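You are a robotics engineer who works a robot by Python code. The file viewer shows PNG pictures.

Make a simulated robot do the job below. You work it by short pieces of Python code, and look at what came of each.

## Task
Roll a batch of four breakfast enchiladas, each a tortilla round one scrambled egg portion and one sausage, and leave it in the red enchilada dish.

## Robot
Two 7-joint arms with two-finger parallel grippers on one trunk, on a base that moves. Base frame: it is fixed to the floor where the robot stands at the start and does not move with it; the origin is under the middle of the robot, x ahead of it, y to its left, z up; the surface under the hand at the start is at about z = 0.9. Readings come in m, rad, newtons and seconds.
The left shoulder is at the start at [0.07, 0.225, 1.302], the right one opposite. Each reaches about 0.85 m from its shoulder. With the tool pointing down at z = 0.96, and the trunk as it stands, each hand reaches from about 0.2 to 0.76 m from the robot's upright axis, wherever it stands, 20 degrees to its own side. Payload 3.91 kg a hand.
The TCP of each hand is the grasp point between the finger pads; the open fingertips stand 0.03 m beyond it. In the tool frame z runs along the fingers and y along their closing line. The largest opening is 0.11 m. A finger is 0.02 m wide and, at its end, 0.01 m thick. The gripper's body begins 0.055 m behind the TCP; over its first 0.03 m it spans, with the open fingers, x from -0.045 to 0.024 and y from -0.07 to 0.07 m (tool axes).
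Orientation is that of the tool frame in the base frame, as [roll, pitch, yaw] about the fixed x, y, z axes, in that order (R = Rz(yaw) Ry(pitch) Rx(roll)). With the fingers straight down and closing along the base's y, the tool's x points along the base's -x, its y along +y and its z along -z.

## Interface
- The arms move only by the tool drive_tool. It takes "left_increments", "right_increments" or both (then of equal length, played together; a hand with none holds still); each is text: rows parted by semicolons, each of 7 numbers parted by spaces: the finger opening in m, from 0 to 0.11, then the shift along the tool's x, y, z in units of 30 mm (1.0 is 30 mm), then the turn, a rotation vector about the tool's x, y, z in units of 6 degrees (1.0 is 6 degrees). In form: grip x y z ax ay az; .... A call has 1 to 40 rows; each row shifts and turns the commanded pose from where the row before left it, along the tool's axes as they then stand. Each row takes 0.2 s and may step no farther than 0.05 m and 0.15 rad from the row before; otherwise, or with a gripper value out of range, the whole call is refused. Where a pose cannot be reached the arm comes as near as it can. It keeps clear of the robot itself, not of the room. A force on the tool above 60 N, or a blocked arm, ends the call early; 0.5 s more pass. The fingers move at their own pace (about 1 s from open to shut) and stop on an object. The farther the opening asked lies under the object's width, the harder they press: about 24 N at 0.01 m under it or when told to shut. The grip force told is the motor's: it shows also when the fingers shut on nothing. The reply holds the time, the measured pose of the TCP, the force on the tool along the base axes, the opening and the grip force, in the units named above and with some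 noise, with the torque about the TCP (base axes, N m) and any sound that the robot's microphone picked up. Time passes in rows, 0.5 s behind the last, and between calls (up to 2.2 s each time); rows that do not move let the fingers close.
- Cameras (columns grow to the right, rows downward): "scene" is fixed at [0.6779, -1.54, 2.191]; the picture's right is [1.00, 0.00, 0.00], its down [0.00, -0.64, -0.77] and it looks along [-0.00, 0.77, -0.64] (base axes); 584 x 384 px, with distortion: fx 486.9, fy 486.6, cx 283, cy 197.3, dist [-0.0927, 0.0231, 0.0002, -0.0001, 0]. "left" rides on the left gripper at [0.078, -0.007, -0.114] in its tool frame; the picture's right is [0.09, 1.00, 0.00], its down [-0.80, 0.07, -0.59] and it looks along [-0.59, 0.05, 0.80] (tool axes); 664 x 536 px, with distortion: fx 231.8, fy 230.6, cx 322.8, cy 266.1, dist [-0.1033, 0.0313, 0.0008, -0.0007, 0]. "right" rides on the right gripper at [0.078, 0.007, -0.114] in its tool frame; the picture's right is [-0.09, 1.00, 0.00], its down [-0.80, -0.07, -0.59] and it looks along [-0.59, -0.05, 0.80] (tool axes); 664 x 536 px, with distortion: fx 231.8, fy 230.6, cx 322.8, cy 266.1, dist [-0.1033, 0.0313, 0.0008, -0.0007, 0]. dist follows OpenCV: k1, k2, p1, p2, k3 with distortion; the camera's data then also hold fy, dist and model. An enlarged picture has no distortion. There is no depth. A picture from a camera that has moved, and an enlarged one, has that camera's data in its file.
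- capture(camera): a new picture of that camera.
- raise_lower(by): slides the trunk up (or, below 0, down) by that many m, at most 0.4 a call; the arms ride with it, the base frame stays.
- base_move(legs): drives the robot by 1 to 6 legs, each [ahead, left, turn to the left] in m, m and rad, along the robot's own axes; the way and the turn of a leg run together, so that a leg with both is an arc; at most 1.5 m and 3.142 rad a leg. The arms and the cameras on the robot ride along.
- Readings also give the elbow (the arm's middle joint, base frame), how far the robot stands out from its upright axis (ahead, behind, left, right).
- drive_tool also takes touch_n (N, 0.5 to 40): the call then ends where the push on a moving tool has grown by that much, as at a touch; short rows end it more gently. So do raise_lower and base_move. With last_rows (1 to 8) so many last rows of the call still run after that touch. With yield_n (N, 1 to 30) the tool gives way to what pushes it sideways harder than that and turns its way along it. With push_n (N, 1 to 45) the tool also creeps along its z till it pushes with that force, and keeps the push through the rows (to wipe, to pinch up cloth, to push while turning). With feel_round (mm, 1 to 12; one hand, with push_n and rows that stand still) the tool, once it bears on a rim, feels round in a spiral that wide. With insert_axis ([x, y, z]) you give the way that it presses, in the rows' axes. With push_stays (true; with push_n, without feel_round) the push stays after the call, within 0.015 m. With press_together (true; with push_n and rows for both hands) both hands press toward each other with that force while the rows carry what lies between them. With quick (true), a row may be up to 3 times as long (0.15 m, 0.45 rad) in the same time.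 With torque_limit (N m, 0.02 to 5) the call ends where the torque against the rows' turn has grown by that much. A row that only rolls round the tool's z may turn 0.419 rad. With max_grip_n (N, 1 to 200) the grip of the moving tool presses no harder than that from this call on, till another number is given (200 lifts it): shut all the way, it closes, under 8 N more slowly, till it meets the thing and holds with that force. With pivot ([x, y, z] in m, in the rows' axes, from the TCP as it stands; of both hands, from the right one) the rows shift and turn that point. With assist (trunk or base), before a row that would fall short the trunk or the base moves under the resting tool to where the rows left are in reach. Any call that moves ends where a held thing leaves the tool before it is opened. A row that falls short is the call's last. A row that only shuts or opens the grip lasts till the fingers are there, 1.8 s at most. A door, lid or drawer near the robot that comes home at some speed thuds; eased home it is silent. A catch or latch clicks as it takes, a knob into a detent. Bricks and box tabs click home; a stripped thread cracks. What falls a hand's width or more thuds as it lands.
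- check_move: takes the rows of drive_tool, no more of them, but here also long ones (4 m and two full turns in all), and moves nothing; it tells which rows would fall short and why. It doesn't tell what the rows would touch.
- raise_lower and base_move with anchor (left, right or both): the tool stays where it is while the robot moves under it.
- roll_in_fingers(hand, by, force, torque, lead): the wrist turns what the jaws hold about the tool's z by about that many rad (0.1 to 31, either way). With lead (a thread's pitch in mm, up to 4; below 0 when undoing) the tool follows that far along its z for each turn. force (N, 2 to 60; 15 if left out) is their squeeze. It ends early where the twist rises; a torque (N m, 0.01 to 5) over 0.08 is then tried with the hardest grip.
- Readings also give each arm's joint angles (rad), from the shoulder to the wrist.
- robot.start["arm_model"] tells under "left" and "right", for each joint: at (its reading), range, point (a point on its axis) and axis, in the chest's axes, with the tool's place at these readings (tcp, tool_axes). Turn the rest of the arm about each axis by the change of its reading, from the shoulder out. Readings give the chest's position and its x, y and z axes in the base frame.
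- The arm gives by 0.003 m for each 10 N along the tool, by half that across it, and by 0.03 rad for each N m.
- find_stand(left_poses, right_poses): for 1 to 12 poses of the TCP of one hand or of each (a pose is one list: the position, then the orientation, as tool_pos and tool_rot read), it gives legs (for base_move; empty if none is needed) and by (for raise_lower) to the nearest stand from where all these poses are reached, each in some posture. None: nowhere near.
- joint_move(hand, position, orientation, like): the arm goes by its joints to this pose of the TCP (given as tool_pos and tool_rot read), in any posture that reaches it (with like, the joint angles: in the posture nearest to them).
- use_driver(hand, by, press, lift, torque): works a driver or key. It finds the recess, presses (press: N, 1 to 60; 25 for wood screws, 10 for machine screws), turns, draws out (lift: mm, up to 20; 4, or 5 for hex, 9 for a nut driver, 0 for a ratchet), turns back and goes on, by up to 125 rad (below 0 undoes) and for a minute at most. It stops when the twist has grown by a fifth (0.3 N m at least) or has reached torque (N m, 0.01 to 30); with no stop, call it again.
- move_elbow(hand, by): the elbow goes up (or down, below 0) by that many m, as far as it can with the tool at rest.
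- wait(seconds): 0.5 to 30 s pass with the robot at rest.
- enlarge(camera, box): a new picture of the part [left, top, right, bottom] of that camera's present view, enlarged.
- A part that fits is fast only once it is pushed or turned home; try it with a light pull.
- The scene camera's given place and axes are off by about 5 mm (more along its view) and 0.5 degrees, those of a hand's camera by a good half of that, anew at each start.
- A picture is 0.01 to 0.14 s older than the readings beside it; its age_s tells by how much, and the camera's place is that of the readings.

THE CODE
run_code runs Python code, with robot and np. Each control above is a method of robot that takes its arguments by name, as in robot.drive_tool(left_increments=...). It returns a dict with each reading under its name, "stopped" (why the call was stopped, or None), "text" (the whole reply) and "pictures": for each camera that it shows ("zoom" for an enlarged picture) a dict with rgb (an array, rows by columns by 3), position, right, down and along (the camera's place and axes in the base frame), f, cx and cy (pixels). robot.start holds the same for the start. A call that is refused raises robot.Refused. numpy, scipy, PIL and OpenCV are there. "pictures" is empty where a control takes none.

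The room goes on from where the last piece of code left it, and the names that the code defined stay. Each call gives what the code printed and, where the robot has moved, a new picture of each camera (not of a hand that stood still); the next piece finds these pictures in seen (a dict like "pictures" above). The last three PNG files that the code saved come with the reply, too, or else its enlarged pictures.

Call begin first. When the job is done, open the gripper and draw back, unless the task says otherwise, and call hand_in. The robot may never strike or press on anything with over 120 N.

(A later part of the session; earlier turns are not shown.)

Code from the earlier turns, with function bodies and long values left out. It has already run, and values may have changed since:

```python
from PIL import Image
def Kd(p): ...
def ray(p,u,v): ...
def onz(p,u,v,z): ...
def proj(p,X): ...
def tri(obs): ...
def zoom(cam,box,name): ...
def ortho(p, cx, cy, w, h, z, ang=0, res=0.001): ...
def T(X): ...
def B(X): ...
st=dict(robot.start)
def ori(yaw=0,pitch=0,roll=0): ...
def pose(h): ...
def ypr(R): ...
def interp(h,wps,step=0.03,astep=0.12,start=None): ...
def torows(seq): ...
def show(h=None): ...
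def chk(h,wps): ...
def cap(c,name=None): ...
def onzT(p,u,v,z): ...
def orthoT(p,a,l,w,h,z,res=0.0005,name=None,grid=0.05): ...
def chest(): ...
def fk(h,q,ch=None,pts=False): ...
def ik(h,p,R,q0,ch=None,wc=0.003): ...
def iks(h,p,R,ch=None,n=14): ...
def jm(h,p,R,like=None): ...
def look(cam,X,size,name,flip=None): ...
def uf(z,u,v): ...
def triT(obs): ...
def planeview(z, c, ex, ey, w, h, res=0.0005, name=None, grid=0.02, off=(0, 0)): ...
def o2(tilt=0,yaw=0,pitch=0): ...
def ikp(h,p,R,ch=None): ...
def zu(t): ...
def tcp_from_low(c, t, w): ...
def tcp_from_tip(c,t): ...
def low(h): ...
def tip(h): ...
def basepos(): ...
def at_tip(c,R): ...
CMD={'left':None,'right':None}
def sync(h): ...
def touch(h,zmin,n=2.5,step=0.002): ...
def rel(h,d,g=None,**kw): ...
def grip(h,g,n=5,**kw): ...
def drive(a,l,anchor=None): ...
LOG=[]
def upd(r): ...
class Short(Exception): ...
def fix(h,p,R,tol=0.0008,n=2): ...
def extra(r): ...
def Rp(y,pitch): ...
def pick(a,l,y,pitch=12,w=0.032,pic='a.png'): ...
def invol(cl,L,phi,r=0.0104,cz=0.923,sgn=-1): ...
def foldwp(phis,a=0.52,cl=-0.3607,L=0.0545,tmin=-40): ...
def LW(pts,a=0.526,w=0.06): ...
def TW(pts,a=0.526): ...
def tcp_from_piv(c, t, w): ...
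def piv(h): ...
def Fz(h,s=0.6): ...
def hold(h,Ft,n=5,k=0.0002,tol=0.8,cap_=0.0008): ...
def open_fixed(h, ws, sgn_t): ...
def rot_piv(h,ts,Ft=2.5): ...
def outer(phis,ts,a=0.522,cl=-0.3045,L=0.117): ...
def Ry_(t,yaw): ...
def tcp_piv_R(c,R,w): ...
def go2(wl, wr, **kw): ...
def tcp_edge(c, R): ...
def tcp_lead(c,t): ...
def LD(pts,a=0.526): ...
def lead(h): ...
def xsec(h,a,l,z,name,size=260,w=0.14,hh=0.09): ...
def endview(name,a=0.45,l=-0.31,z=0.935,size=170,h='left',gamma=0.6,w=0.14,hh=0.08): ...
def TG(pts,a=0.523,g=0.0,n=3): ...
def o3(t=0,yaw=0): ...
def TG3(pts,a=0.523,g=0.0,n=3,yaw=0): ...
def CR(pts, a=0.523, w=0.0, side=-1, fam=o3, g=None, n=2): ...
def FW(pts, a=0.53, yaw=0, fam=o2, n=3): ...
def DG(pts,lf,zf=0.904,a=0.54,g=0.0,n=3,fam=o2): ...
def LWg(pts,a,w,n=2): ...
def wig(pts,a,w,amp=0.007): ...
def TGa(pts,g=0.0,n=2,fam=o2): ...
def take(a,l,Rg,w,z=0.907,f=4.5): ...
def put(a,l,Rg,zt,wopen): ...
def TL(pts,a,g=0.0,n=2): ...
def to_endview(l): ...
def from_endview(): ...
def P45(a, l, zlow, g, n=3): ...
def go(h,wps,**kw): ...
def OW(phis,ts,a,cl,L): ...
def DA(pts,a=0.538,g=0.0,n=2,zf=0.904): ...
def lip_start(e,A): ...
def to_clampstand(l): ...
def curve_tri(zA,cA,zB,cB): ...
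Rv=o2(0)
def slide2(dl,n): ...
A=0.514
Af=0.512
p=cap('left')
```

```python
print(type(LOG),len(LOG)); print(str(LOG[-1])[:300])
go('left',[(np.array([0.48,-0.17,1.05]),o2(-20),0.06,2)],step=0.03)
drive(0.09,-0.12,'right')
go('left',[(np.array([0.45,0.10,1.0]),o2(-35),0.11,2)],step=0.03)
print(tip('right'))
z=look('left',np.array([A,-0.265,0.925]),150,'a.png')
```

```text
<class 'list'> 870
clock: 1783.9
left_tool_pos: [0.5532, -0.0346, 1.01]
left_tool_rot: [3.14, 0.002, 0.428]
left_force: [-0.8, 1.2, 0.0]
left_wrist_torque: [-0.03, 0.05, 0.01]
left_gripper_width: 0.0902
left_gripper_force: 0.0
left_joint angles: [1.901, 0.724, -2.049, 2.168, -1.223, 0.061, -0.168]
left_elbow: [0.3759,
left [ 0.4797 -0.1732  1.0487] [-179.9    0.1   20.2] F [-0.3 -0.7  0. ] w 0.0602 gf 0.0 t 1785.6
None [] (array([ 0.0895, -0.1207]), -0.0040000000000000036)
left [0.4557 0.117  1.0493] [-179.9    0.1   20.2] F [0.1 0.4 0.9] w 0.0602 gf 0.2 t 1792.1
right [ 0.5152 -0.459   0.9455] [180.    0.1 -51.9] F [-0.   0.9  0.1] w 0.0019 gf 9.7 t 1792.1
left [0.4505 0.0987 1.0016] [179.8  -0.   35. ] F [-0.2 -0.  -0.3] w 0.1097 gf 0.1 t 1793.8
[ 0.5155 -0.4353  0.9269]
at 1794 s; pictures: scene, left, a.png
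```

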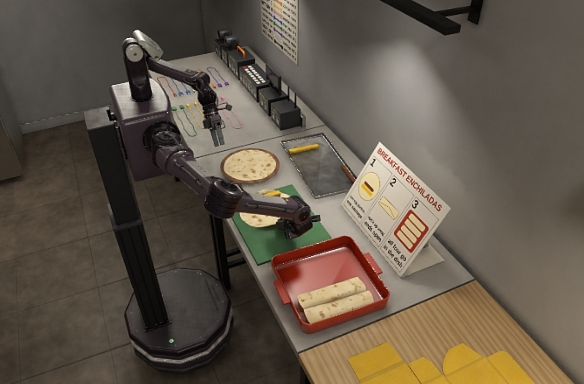

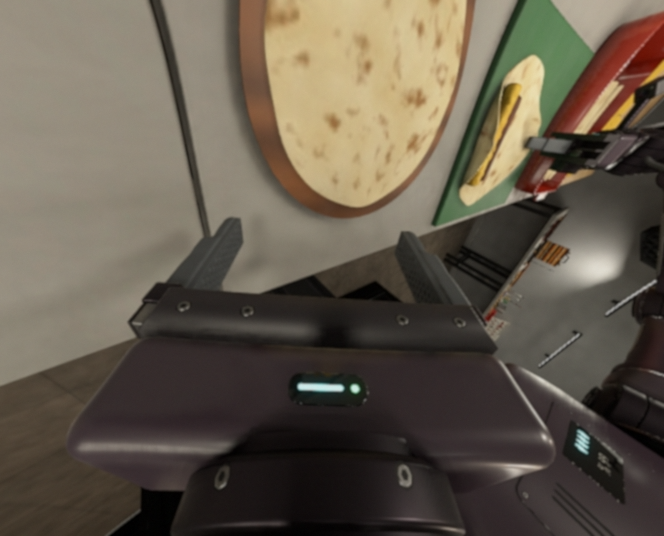

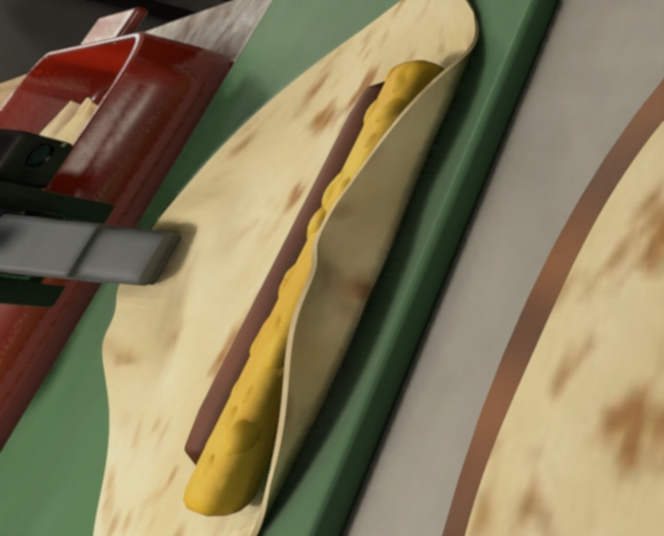

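```python
go('left',[(np.array([0.45,0.16,1.0]),o2(-33),0.11,2)],step=0.03)
cl=-0.2955; L=0.140; A=0.5145
CMD['right']=None
go('right',OW([15,30,45,60,75,90,105,120,135],[52,50,44,30,15,0,-12,-22,-30],A,cl,L-0.002),step=0.015,astep=0.1)
print(tip('right'))
z=look('left',np.array([A,-0.255,0.93]),130,'a.png')
z3=look('scene',[0.515,-0.27,0.93],100,'c.png')
```

```text
left [0.45   0.1599 0.9996] [179.9  -0.   33. ] F [-0.1 -0.3  0.6] w 0.1097 gf 0.1 t 1794.6
right [ 0.5153 -0.2069  1.0371] [179.9  -0.   30.2] F [-0.3 -0.9  0.4] w 0.0019 gf 10.1 t 1801.8
[ 0.5153 -0.222   1.0112]
at 1802 s; pictures: scene, right, left, a.png, c.png
```

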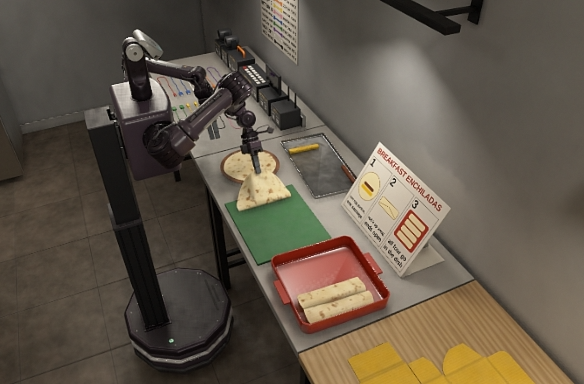

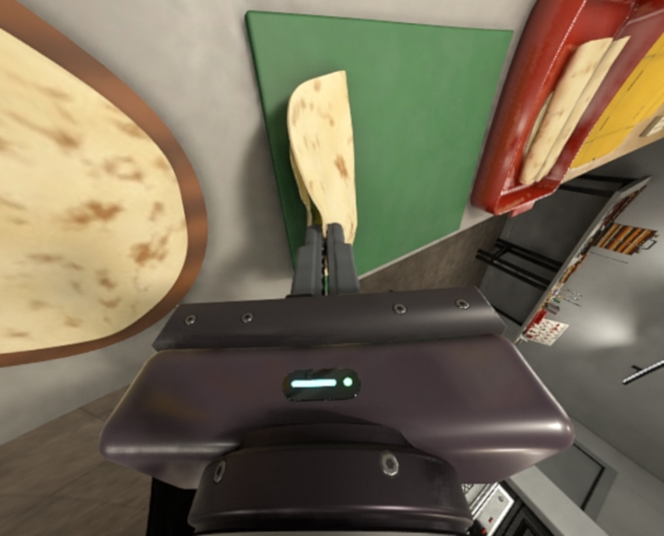

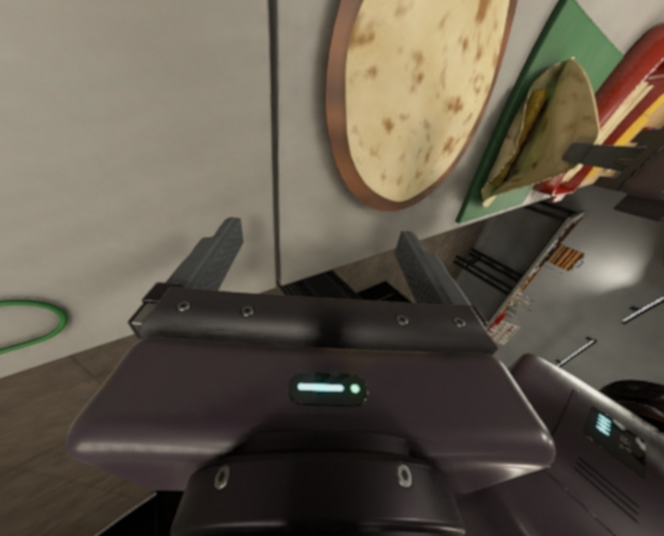

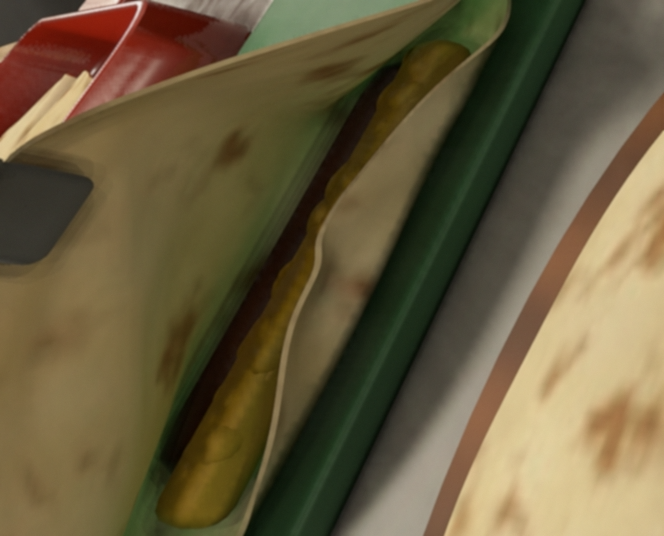

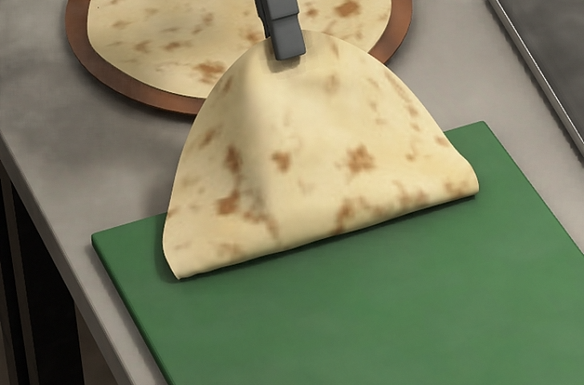

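```python
def loopline(z3,pts,zz=0.917):
    for u,v in pts: print(onzT(z3,u,v,zz).round(4))
loopline(z3,[(182,277),(330,236),(476,194)])
go('right',OW([145,155],[-30,-30],A,cl,L-0.001),step=0.008,astep=0.1)
print(tip('right'))
z=look('left',np.array([A,-0.255,0.93]),130,'a.png')
z3=look('scene',[0.515,-0.27,0.93],100,'c.png')
```

```text
[ 0.4186 -0.3004  0.917 ]
[ 0.5263 -0.3021  0.917 ]
[ 0.637  -0.3023  0.917 ]
right [ 0.5149 -0.1842  1.0058] [179.9  -0.1  30.1] F [ 0.  -0.7 -1. ] w 0.0019 gf 9.6 t 1803.4
[ 0.5149 -0.1992  0.9798]
at 1804 s; pictures: scene, right, a.png, c.png
```

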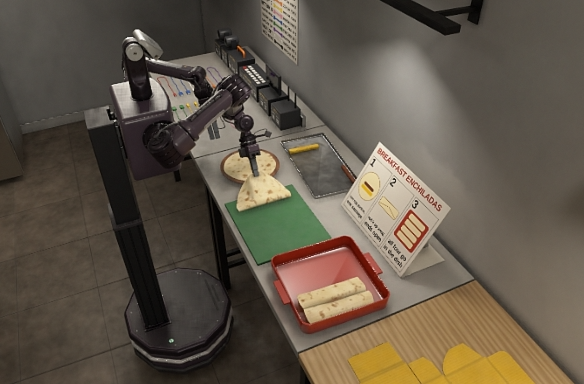

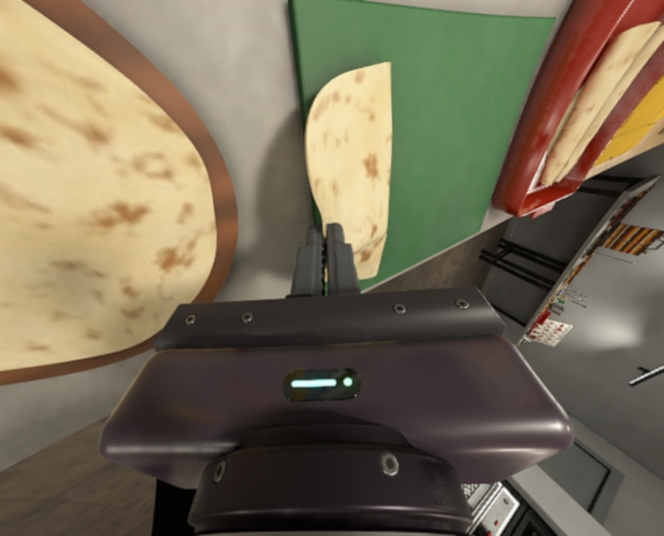

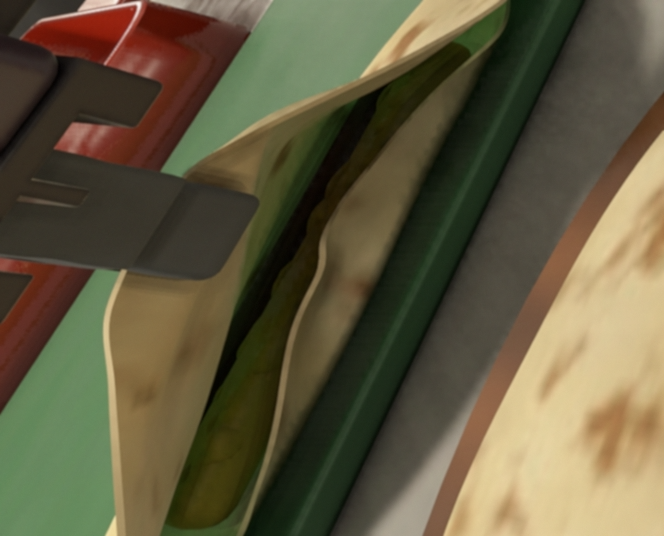

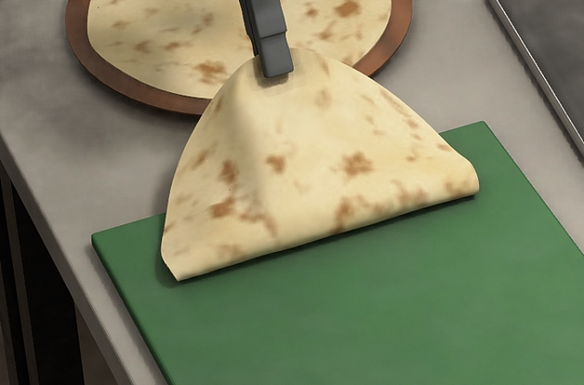

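```python
p=cap('right'); orthoT(p,0.53,-0.27,0.16,0.22,0.926,0.0004,'b.png',grid=0.01)
i1=np.array(Image.open('b.png'))
go('right',OW([155],[-30],A,cl,L+0.004),step=0.002,astep=0.1)
print(tip('right'))
p=cap('right'); i2=orthoT(p,0.53,-0.27,0.16,0.22,0.926,0.0004,None,grid=0.01)
Image.fromarray(np.hstack([i1,i2])).save('b.png')
z=look('left',np.array([A,-0.255,0.93]),130,'a.png')
```

```text
right [ 0.5156 -0.18    1.0077] [179.9  -0.1  30.1] F [ 0.1 -0.4 -0.5] w 0.0019 gf 9.8 t 1804.5
[ 0.5156 -0.195   0.9817]
at 1804 s; pictures: scene, right, b.png, a.png
```

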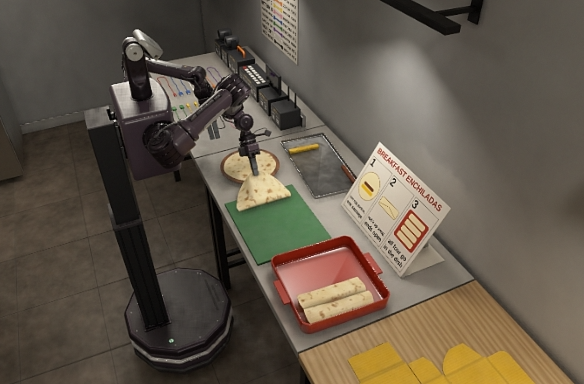

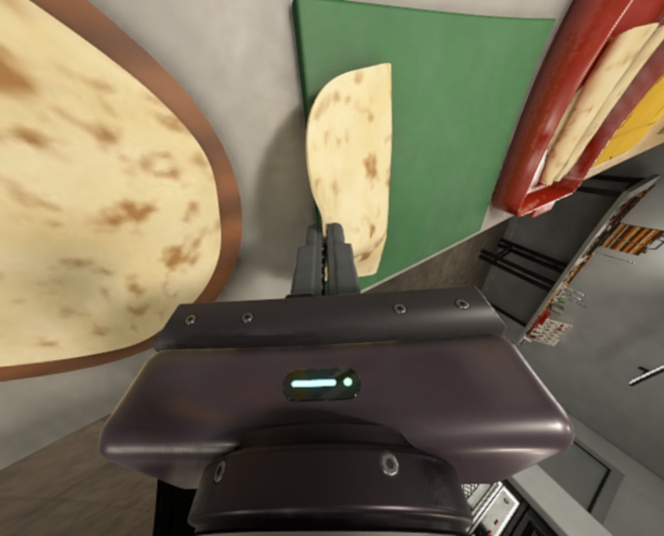

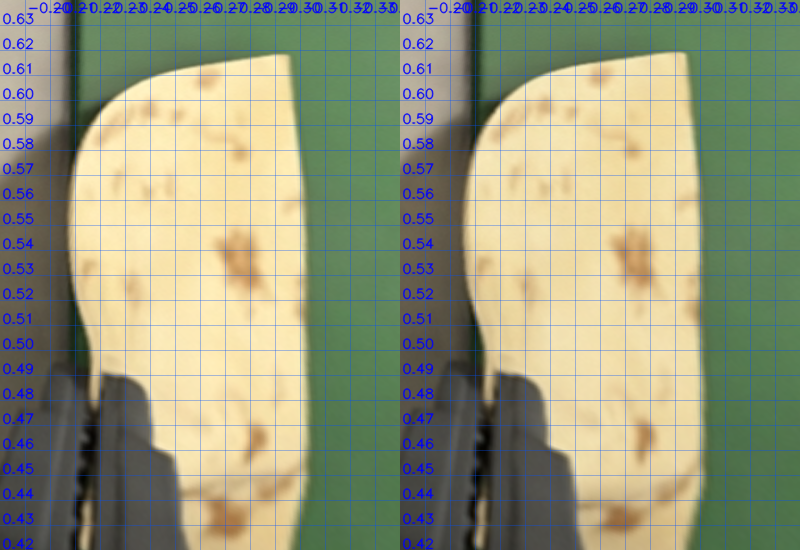

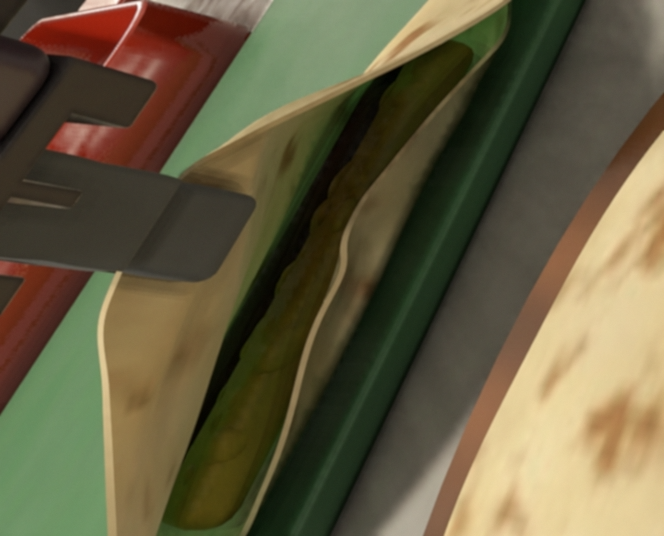

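```python
go('right',OW([155],[-30],A,cl,L+0.000),step=0.002,astep=0.1)
print(tip('right'))
z=look('left',np.array([A,-0.255,0.93]),130,None)
im=(255*(z['rgb'][::-1,::-1]/255.)**0.65).astype(np.uint8); Image.fromarray(im).save('a.png')
```

```text
right [ 0.5143 -0.1827  1.0067] [179.9   0.1  30. ] F [ 0.1 -0.9  0.1] w 0.0019 gf 9.6 t 1805.1
[ 0.5142 -0.1977  0.9807]
at 1805 s; pictures: scene, right, a.png
```

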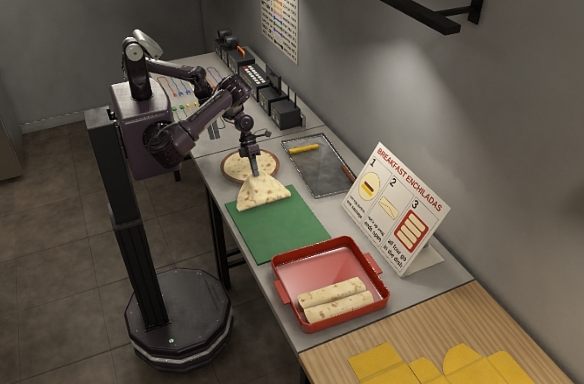

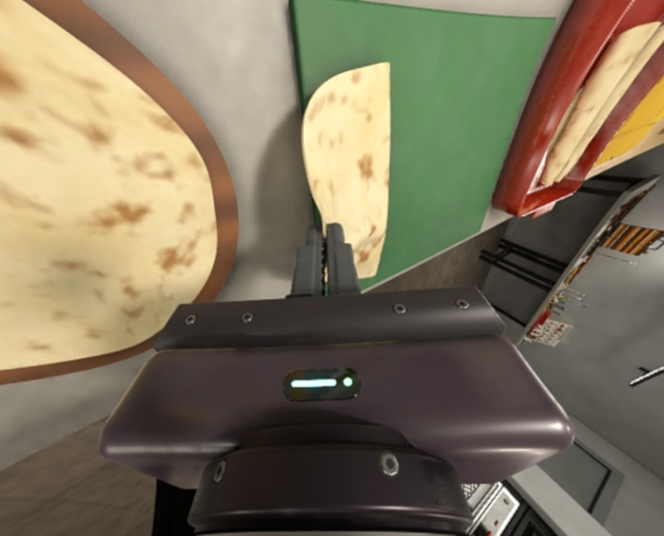

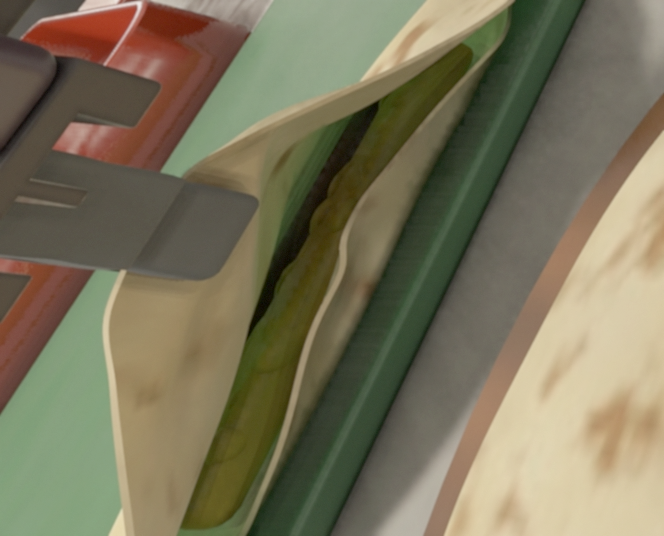

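```python
def lean(z,u,v,kl=-0.2485,kz=0.914,r=0.0235):
    out=[]
    for zz in np.arange(0.918,0.942,0.0002):
        X=onzT(*uf(z,u,v),zz); out.append((abs(np.hypot(X[1]-kl,X[2]-kz)-r),X))
    X=min(out,key=lambda t:t[0])[1]; return X.round(4),round(np.degrees(np.arctan2(X[1]-kl,X[2]-kz)),1)
for uv in [(325,235),(345,235),(325,300),(304,360)]: print(uv,lean(z,*uv))
print(onzT(*uf(z,375,285),0.913),onzT(*uf(z,410,205),0.913))
```

```text
(325, 235) (array([ 0.506 , -0.2445,  0.9372]), np.float64(9.9))
(345, 235) (array([ 0.5056, -0.2366,  0.9344]), np.float64(30.2))
(325, 300) (array([ 0.5234, -0.233 ,  0.9316]), np.float64(41.3))
(304, 360) (array([ 0.539 , -0.2306,  0.9296]), np.float64(49.0))
[ 0.5174 -0.2519  0.913 ] [ 0.4928 -0.2569  0.913 ]
at 1805 s; pictures: none, as the robot has not moved
```

```python
go('right',OW([140,120,105,90,75,60,45,30,15],[-30,-22,-12,0,15,30,44,50,52],A,cl,L-0.004)+TL([(-0.432,0.929,52)],A),step=0.015,astep=0.1)
go('left',[(np.array([0.47,0.12,1.05]),o2(-20),0.06,2)],step=0.03)
drive(0.11,-0.41,'right')
go('left',[(np.array([0.49,-0.26,1.01]),o2(0),0.09,2)],step=0.02)
p=cap('left'); orthoT(p,0.515,-0.29,0.16,0.22,0.928,0.0003,'b.png',grid=0.01)
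print(tip('right'))
```

```text
right [ 0.5153 -0.4561  0.9482] [180.   -0.  -51.9] F [ 0.5 -0.7 -1. ] w 0.0019 gf 9.6 t 1811.7
left [0.4693 0.1206 1.0502] [180.   -0.3  20. ] F [0.  0.3 0.3] w 0.0598 gf 0.0 t 1813.1
None [] (array([ 0.1102, -0.4098]), -0.008000000000000007)
left [ 0.4905 -0.1696  1.0509] [179.8  -0.2  20. ] F [-0.6 -0.5  0.6] w 0.0598 gf 0.0 t 1819.7
right [ 0.5147 -0.4558  0.9484] [179.9   0.1 -51.8] F [-0.1  0.3 -0.3] w 0.0019 gf 9.6 t 1819.7
left [ 0.4878 -0.2608  1.0079] [179.9  -0.    0.4] F [-0.1  0.6 -0.7] w 0.0898 gf 0.1 t 1821.9
[ 0.5141 -0.4324  0.93  ]
at 1822 s; pictures: scene, right, left, b.png
```

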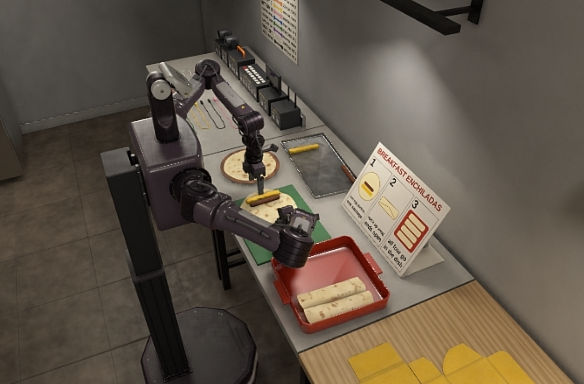

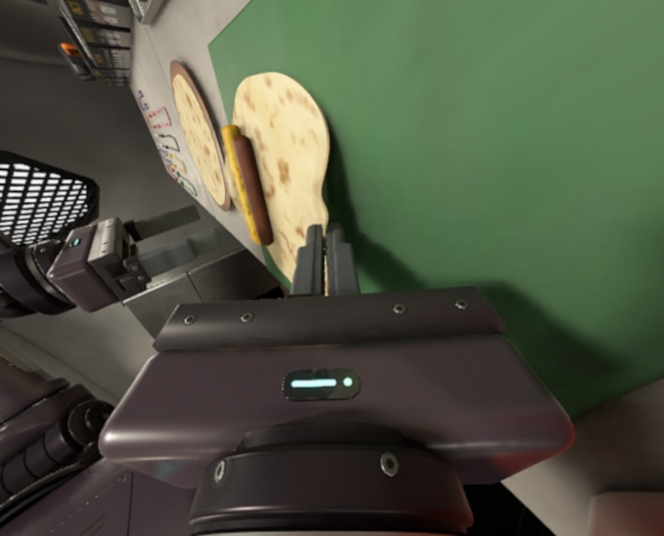

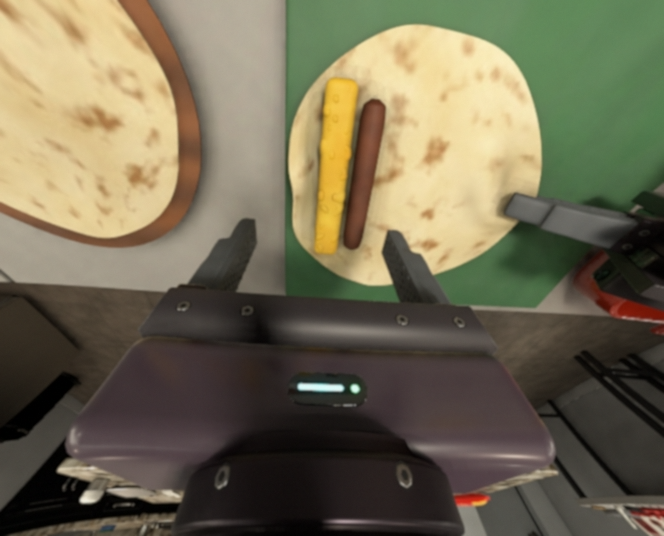

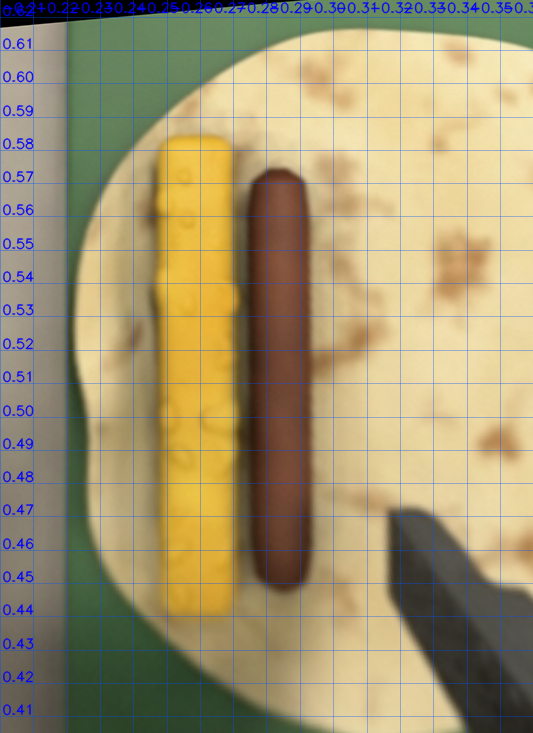

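```python
Af=0.512
go('left',[(at_tip([Af,-0.280,0.955],Rv),Rv,0.057,3),(at_tip([Af,-0.280,0.944],Rv),Rv,0.057,2)],step=0.02)
fix('left',at_tip([Af,-0.280,0.944],Rv),Rv,n=1)
go('left',[(at_tip([Af,-0.280,0.9195],Rv),Rv,0.057,2)],step=0.004,touch_n=2.5)
z2=look('left',[Af,-0.28,0.93],200,'a.png')
grip('left',0.0,n=10,max_grip_n=4.5)
go('left',[(at_tip([Af,-0.281,0.9235],Rv),Rv,0.0,3),(at_tip([Af,-0.303,0.9235],Rv),Rv,0.0,3),(at_tip([Af,-0.303,0.920],Rv),Rv,0.0,3)],step=0.003)
grip('left',0.058,n=5,max_grip_n=200)
go('left',[(at_tip([Af,-0.303,0.96],Rv),Rv,0.058,2),(np.array([0.49,-0.26,1.01]),o2(0),0.09,2)],step=0.015)
p=cap('left'); orthoT(p,0.515,-0.29,0.16,0.22,0.928,0.0003,'b.png',grid=0.01)
```

```text
left [ 0.5108 -0.2815  0.9738] [179.8  -0.2  -0.1] F [ 0.3 -0.3  0.3] w 0.0571 gf 0.0 t 1823.4
left [ 0.5132 -0.28    0.948 ] [179.9   0.1   0.3] F [-0.5  0.4  0.1] w 0.0571 gf 0.1 t 1826.5
left [ 0.5144 -0.2804  0.9483] [180.    0.3   0.3] F [-0.1  0.6  0. ] w 0.0461 gf 3.2 t 1833.5
left [ 0.5125 -0.3021  0.9494] [179.9   0.4   0.2] F [ 0.5 -1.1 -0.3] w 0.0461 gf 2.9 t 1836.8
left [ 0.5128 -0.3024  0.9493] [179.9   0.4   0.2] F [-0.3  0.5  0. ] w 0.058 gf 0.0 t 1838.2
left [ 0.49   -0.2605  1.0082] [179.8   0.3   0.4] F [ 0.3  0.2 -0.4] w 0.09 gf 0.1 t 1840.0
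at 1840 s; pictures: scene, a.png, b.png
```

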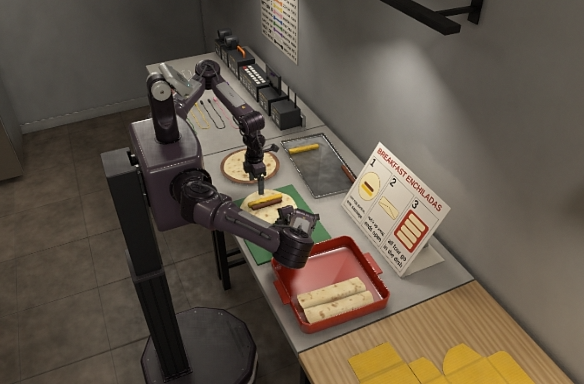

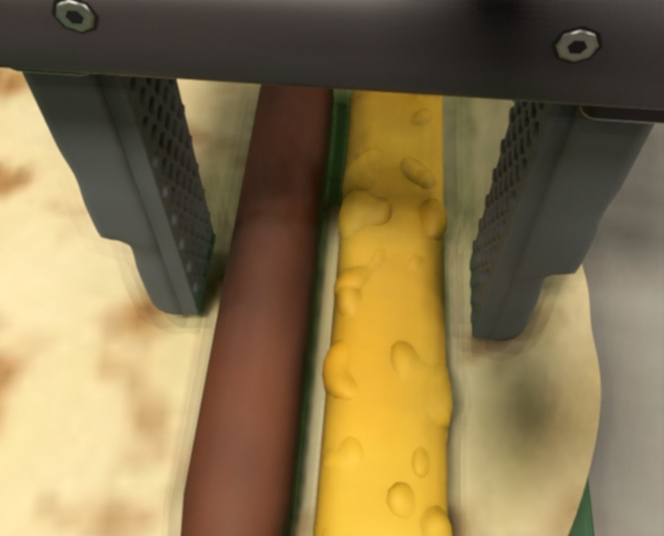

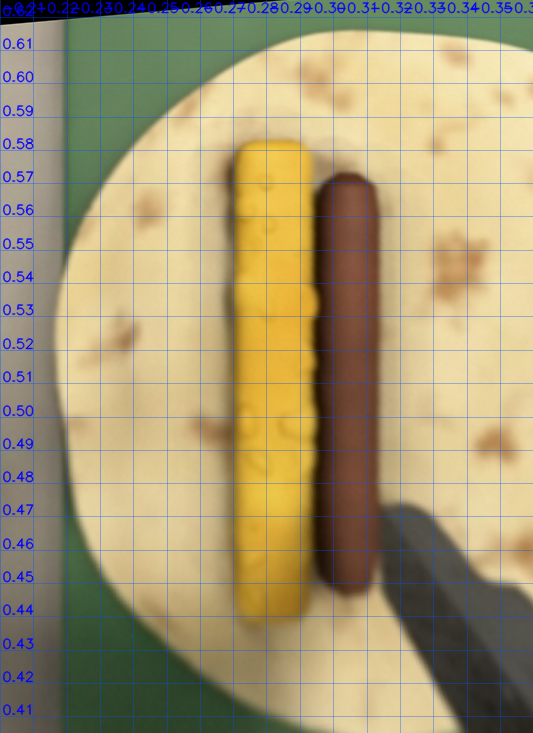

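```python
e=-0.2225; A2=0.515
go('left',[(np.array([A2,-0.20,1.01]),o2(-30),0.07,3)]+LWg([(-0.208,0.935,-38),(-0.210,0.911,-38)],A2,0.07,n=3),step=0.012)
go('left',LWg([(-0.220,0.9135,-38),(-0.2265,0.9195,-40),(-0.232,0.924,-42),(-0.238,0.9285,-42)],A2,0.07,n=3),step=0.002,astep=0.04)
print(low('left'))
z=look('left',np.array([A,e-0.02,0.92]),110,'a.png')
```

```text
left [ 0.5156 -0.2182  0.9529] [179.9   0.3  38.3] F [-0.8  1.1 -0.4] w 0.0698 gf 0.0 t 1843.6
left [ 0.5166 -0.2441  0.9728] [179.8   0.1  42.4] F [0.3 0.6 0.8] w 0.0698 gf 0.0 t 1847.9
[ 0.5166 -0.2385  0.9271]
at 1848 s; pictures: scene, left, a.png
```

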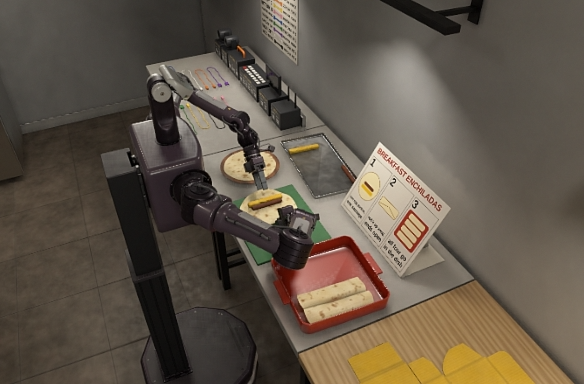

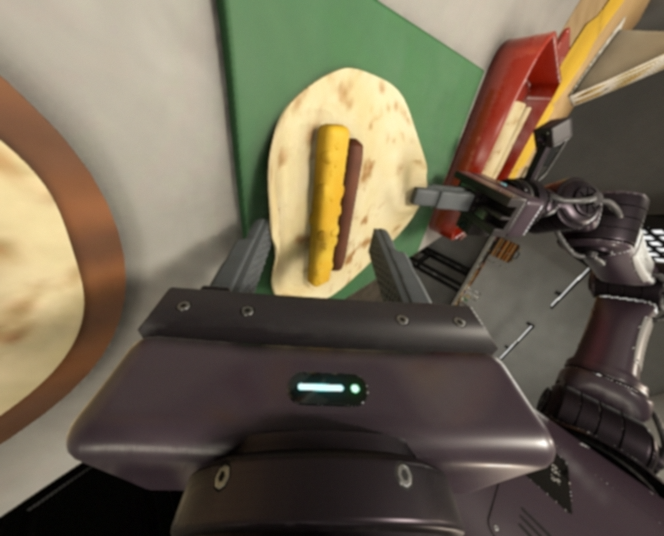

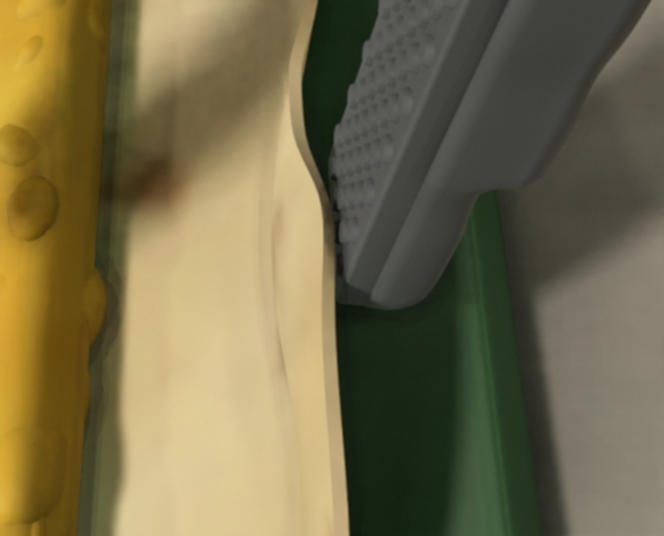

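```python
go('left',LWg([(e-0.022,0.9305,-42),(e-0.028,0.930,-38)],A2,0.07,n=3)+LWg([(e-0.032,0.9275,-30),(e-0.0345,0.9240,-22)],A2,0.08,n=3),step=0.002,astep=0.04)
print(low('left'))
z=look('left',np.array([A,e-0.03,0.92]),110,'a.png')
for (u,v,zz) in [(350,330,0.916),(362,400,0.916)]:
    print(u,v,zz,onzT(*uf(z,u,v),zz).round(4))
```

```text
left [ 0.5159 -0.2837  0.9668] [-179.9   -0.1   22.1] F [ 0.2 -0.4 -0.3] w 0.0801 gf 0.1 t 1853.0
[ 0.5159 -0.2578  0.9239]
350 330 0.916 [ 0.5229 -0.2499  0.916 ]
362 400 0.916 [ 0.5316 -0.2494  0.916 ]
at 1853 s; pictures: scene, left, a.png
```

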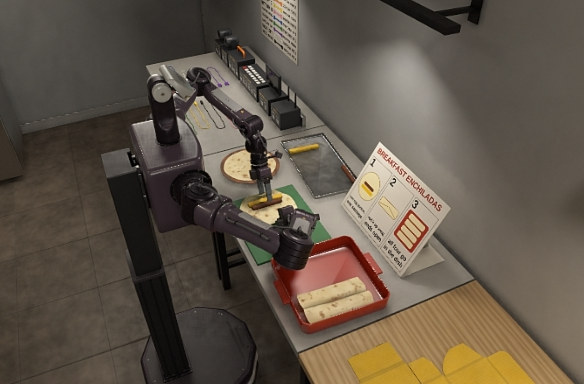

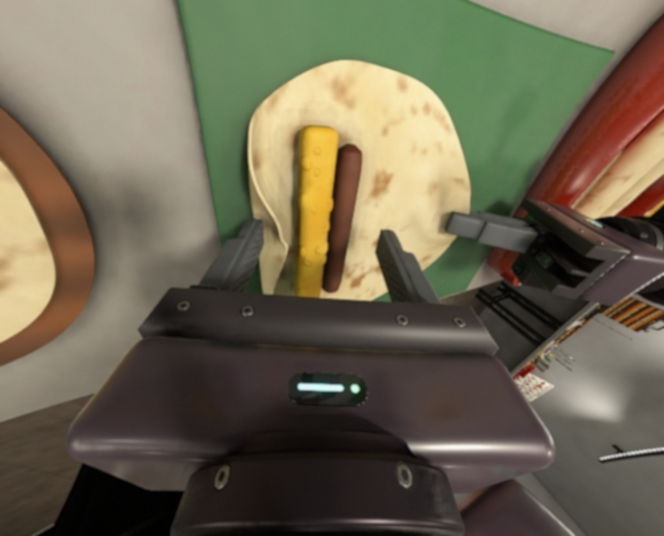

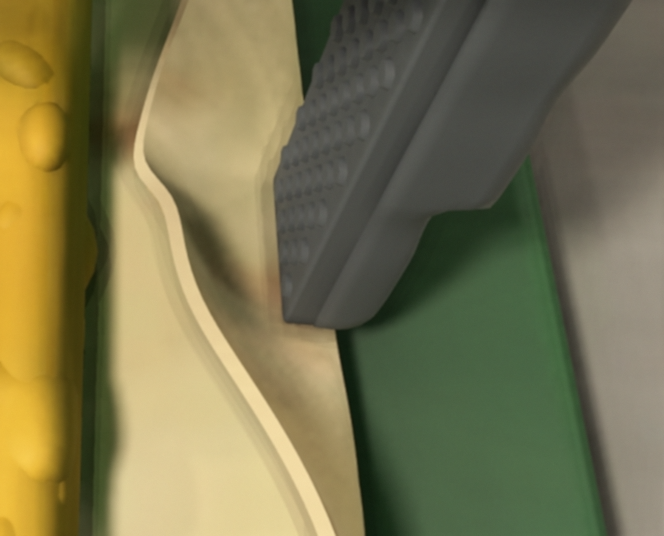

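```python
def press_fold(a,lf,zp=0.9183,approach=True):
    # lf: outer boundary of the fold
    if approach:
        go('left',LWg([(lf+0.020,0.942,-28),(lf+0.022,0.927,-28)],a,0.08,n=2),step=0.008,quiet=True)
        go('left',LWg([(lf+0.006,0.927,-28),(lf-0.002,0.9260,-24),(lf-0.006,0.9235,-18)],a,0.08,n=2),step=0.003,astep=0.05,quiet=True)
    go('left',LWg([(lf-0.0085,0.9215,-14)],a,0.08,n=3),step=0.002,astep=0.04,quiet=True)
    CMD['left']=None
    rel('left',[0,0,zp-low('left')[2]],step=0.0008,touch_n=3,quiet=True)
    print('pressed',low('left').round(4),T(st['left_force']).round(1))
def leave_fold(a,lf):
    go('left',LWg([(lf-0.006,0.925,-15),(lf+0.005,0.937,-18),(lf+0.016,0.948,-24)],a,0.08,n=2),step=0.005,quiet=True)
press_fold(0.515,-0.251,approach=False)
z=look('left',np.array([A,e-0.03,0.92]),130,'a.png')
leave_fold(0.515,-0.251)
press_fold(0.541,-0.251)
z=look('left',np.array([0.53,e-0.03,0.92]),130,'b.png')
leave_fold(0.541,-0.251)
press_fold(0.487,-0.251)
z=look('left',np.array([0.50,e-0.03,0.92]),130,'c.png')
leave_fold(0.487,-0.251)
```

```text
pressed [ 0.5156 -0.2599  0.9173] [ 0.8 -0.   0.1]
pressed [ 0.54   -0.2601  0.9182] [-0.5  0.3 -0.7]
pressed [ 0.4871 -0.2586  0.9194] [ 0.1 -0.2  1.9]
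at 1880 s; pictures: scene, left, a.png, b.png, c.png
```

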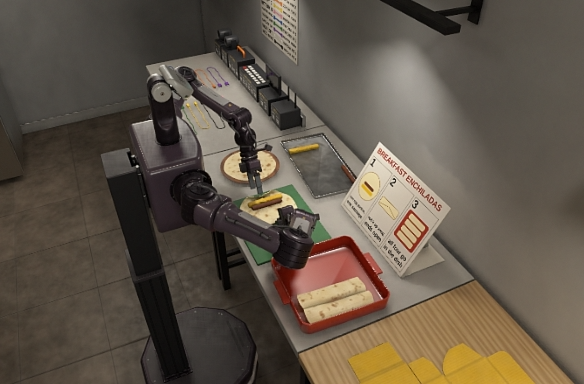

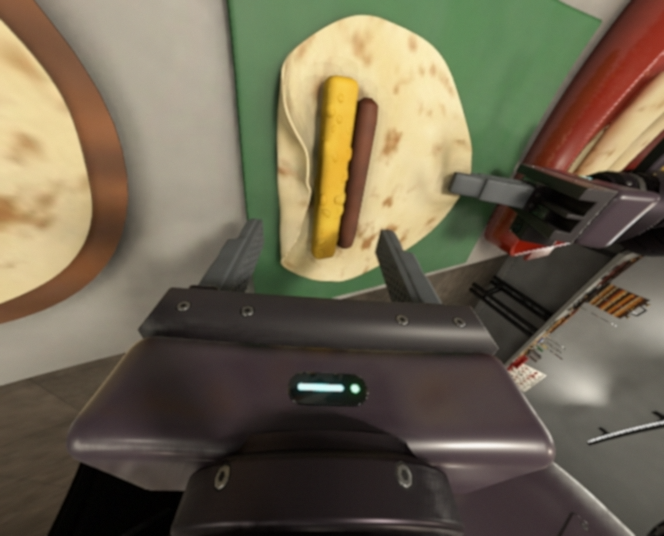

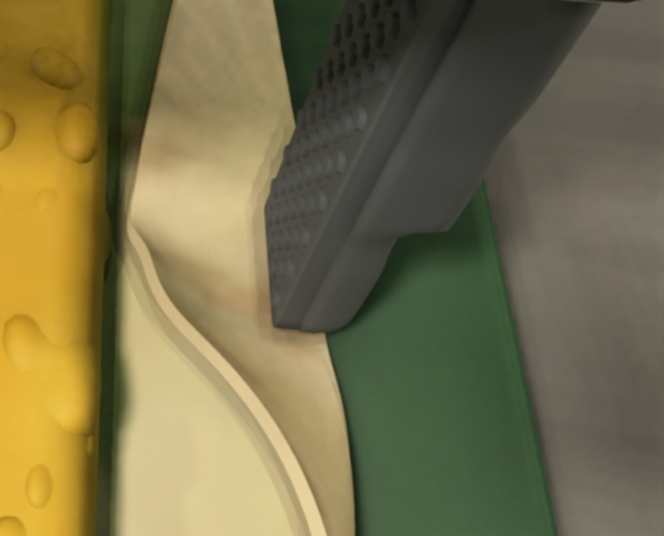

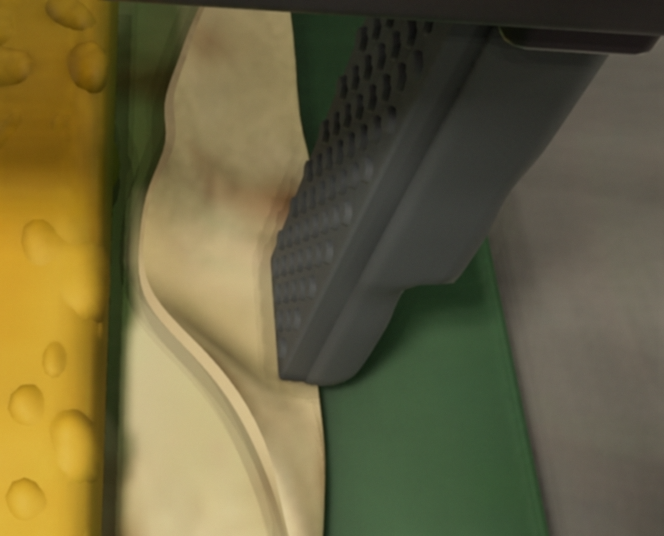

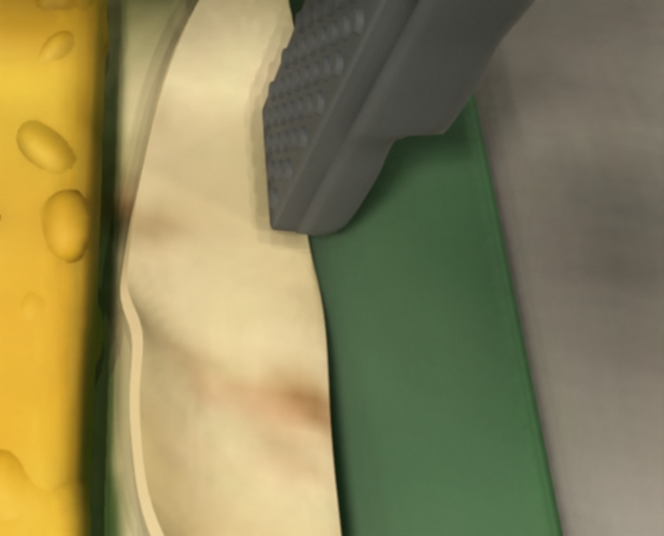

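```python
go('left',[(np.array([0.49,-0.26,1.01]),o2(0),0.09,2)],step=0.015)
p=cap('left'); orthoT(p,0.515,-0.29,0.16,0.22,0.934,0.0003,'b.png',grid=0.01)
z=look('left',np.array([A,-0.265,0.925]),200,'a.png')
zr=look('right',np.array([A,-0.265,0.925]),160,'c.png')
```

```text
left [ 0.4896 -0.257   1.0102] [-179.9   -0.4    0.1] F [-0.4 -0.2  0.6] w 0.0901 gf 0.1 t 1881.3
at 1881 s; pictures: scene, left, b.png, a.png, c.png
```

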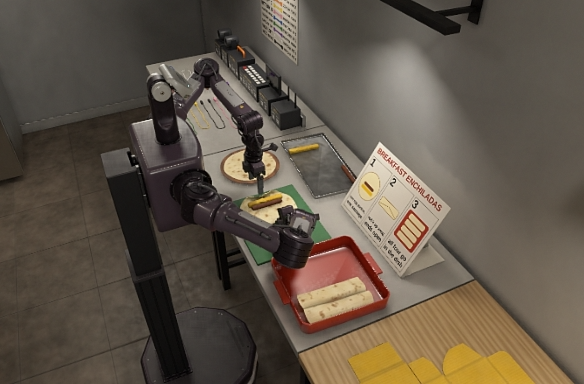

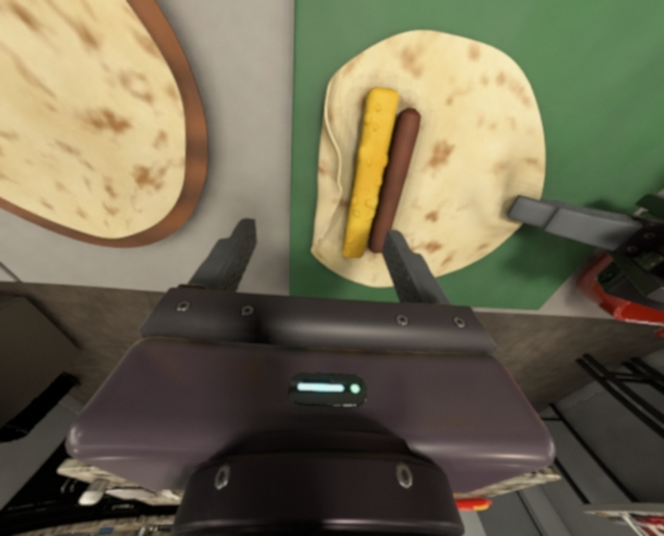

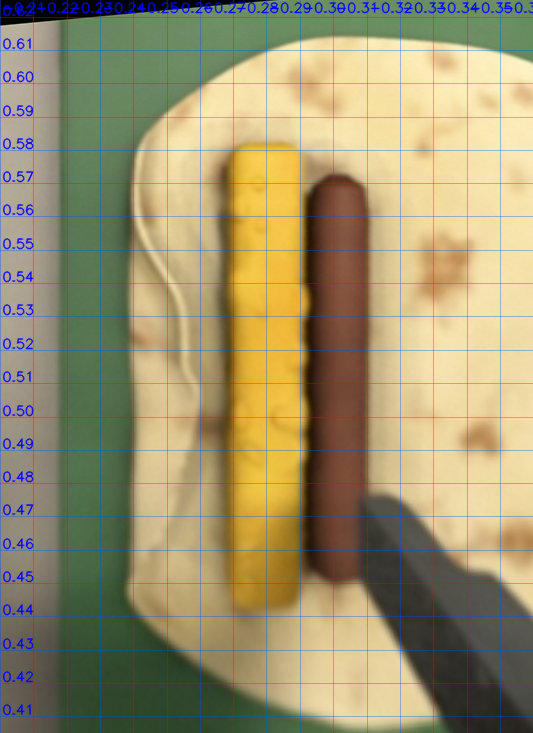

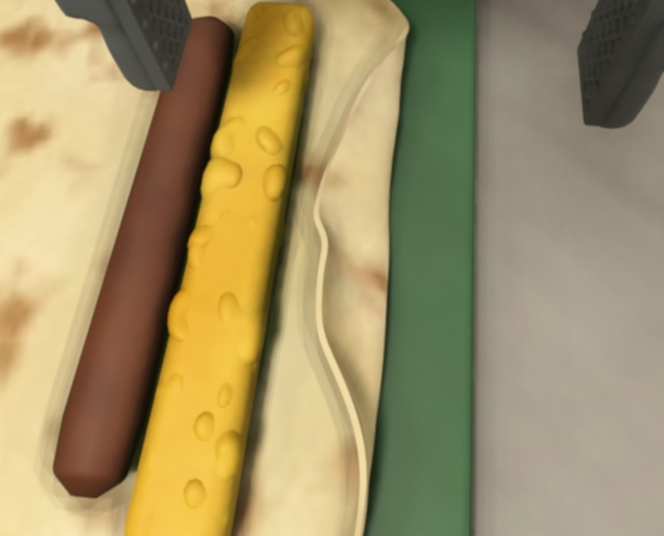

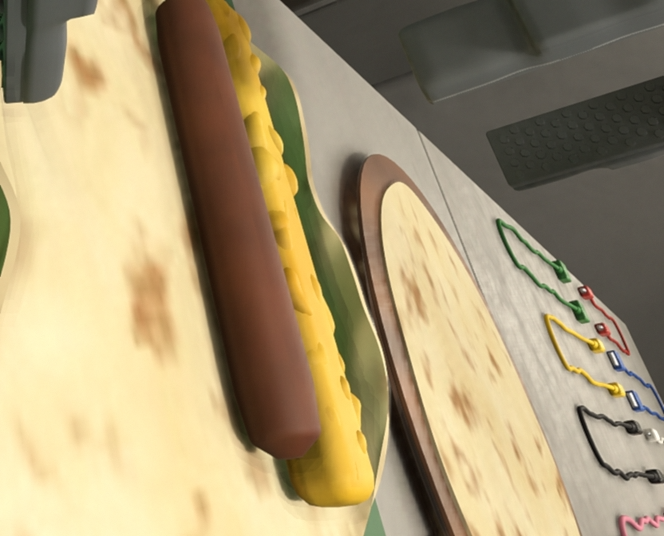

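```python
go('left',TL([(-0.340,0.975,-8),(-0.344,0.94,-5),(-0.344,0.9185,-3)],Af,g=0.0,n=3),step=0.012)
go('left',TL([(-0.3195,0.9185,-3)],Af,g=0.0,n=3),step=0.002,touch_n=4)
print(tip('left'))
z=look('left',np.array([A,-0.275,0.925]),200,'a.png')
p=cap('left'); orthoT(p,0.535,-0.29,0.16,0.16,0.930,0.0003,'b.png',grid=0.01)
zr=look('right',np.array([A,-0.265,0.925]),160,'c.png')
```

```text
left [ 0.5142 -0.3411  0.9492] [180.    0.1   3.1] F [ 0.6  0.2 -0.5] w 0.0 gf 18.1 t 1884.5
left [ 0.5115 -0.3164  0.9479] [180.    0.1   3.1] F [-0.7  0.2 -0.2] w 0.0 gf 18.6 t 1887.5
[ 0.5115 -0.318   0.9179]
at 1888 s; pictures: scene, left, a.png, b.png, c.png
```

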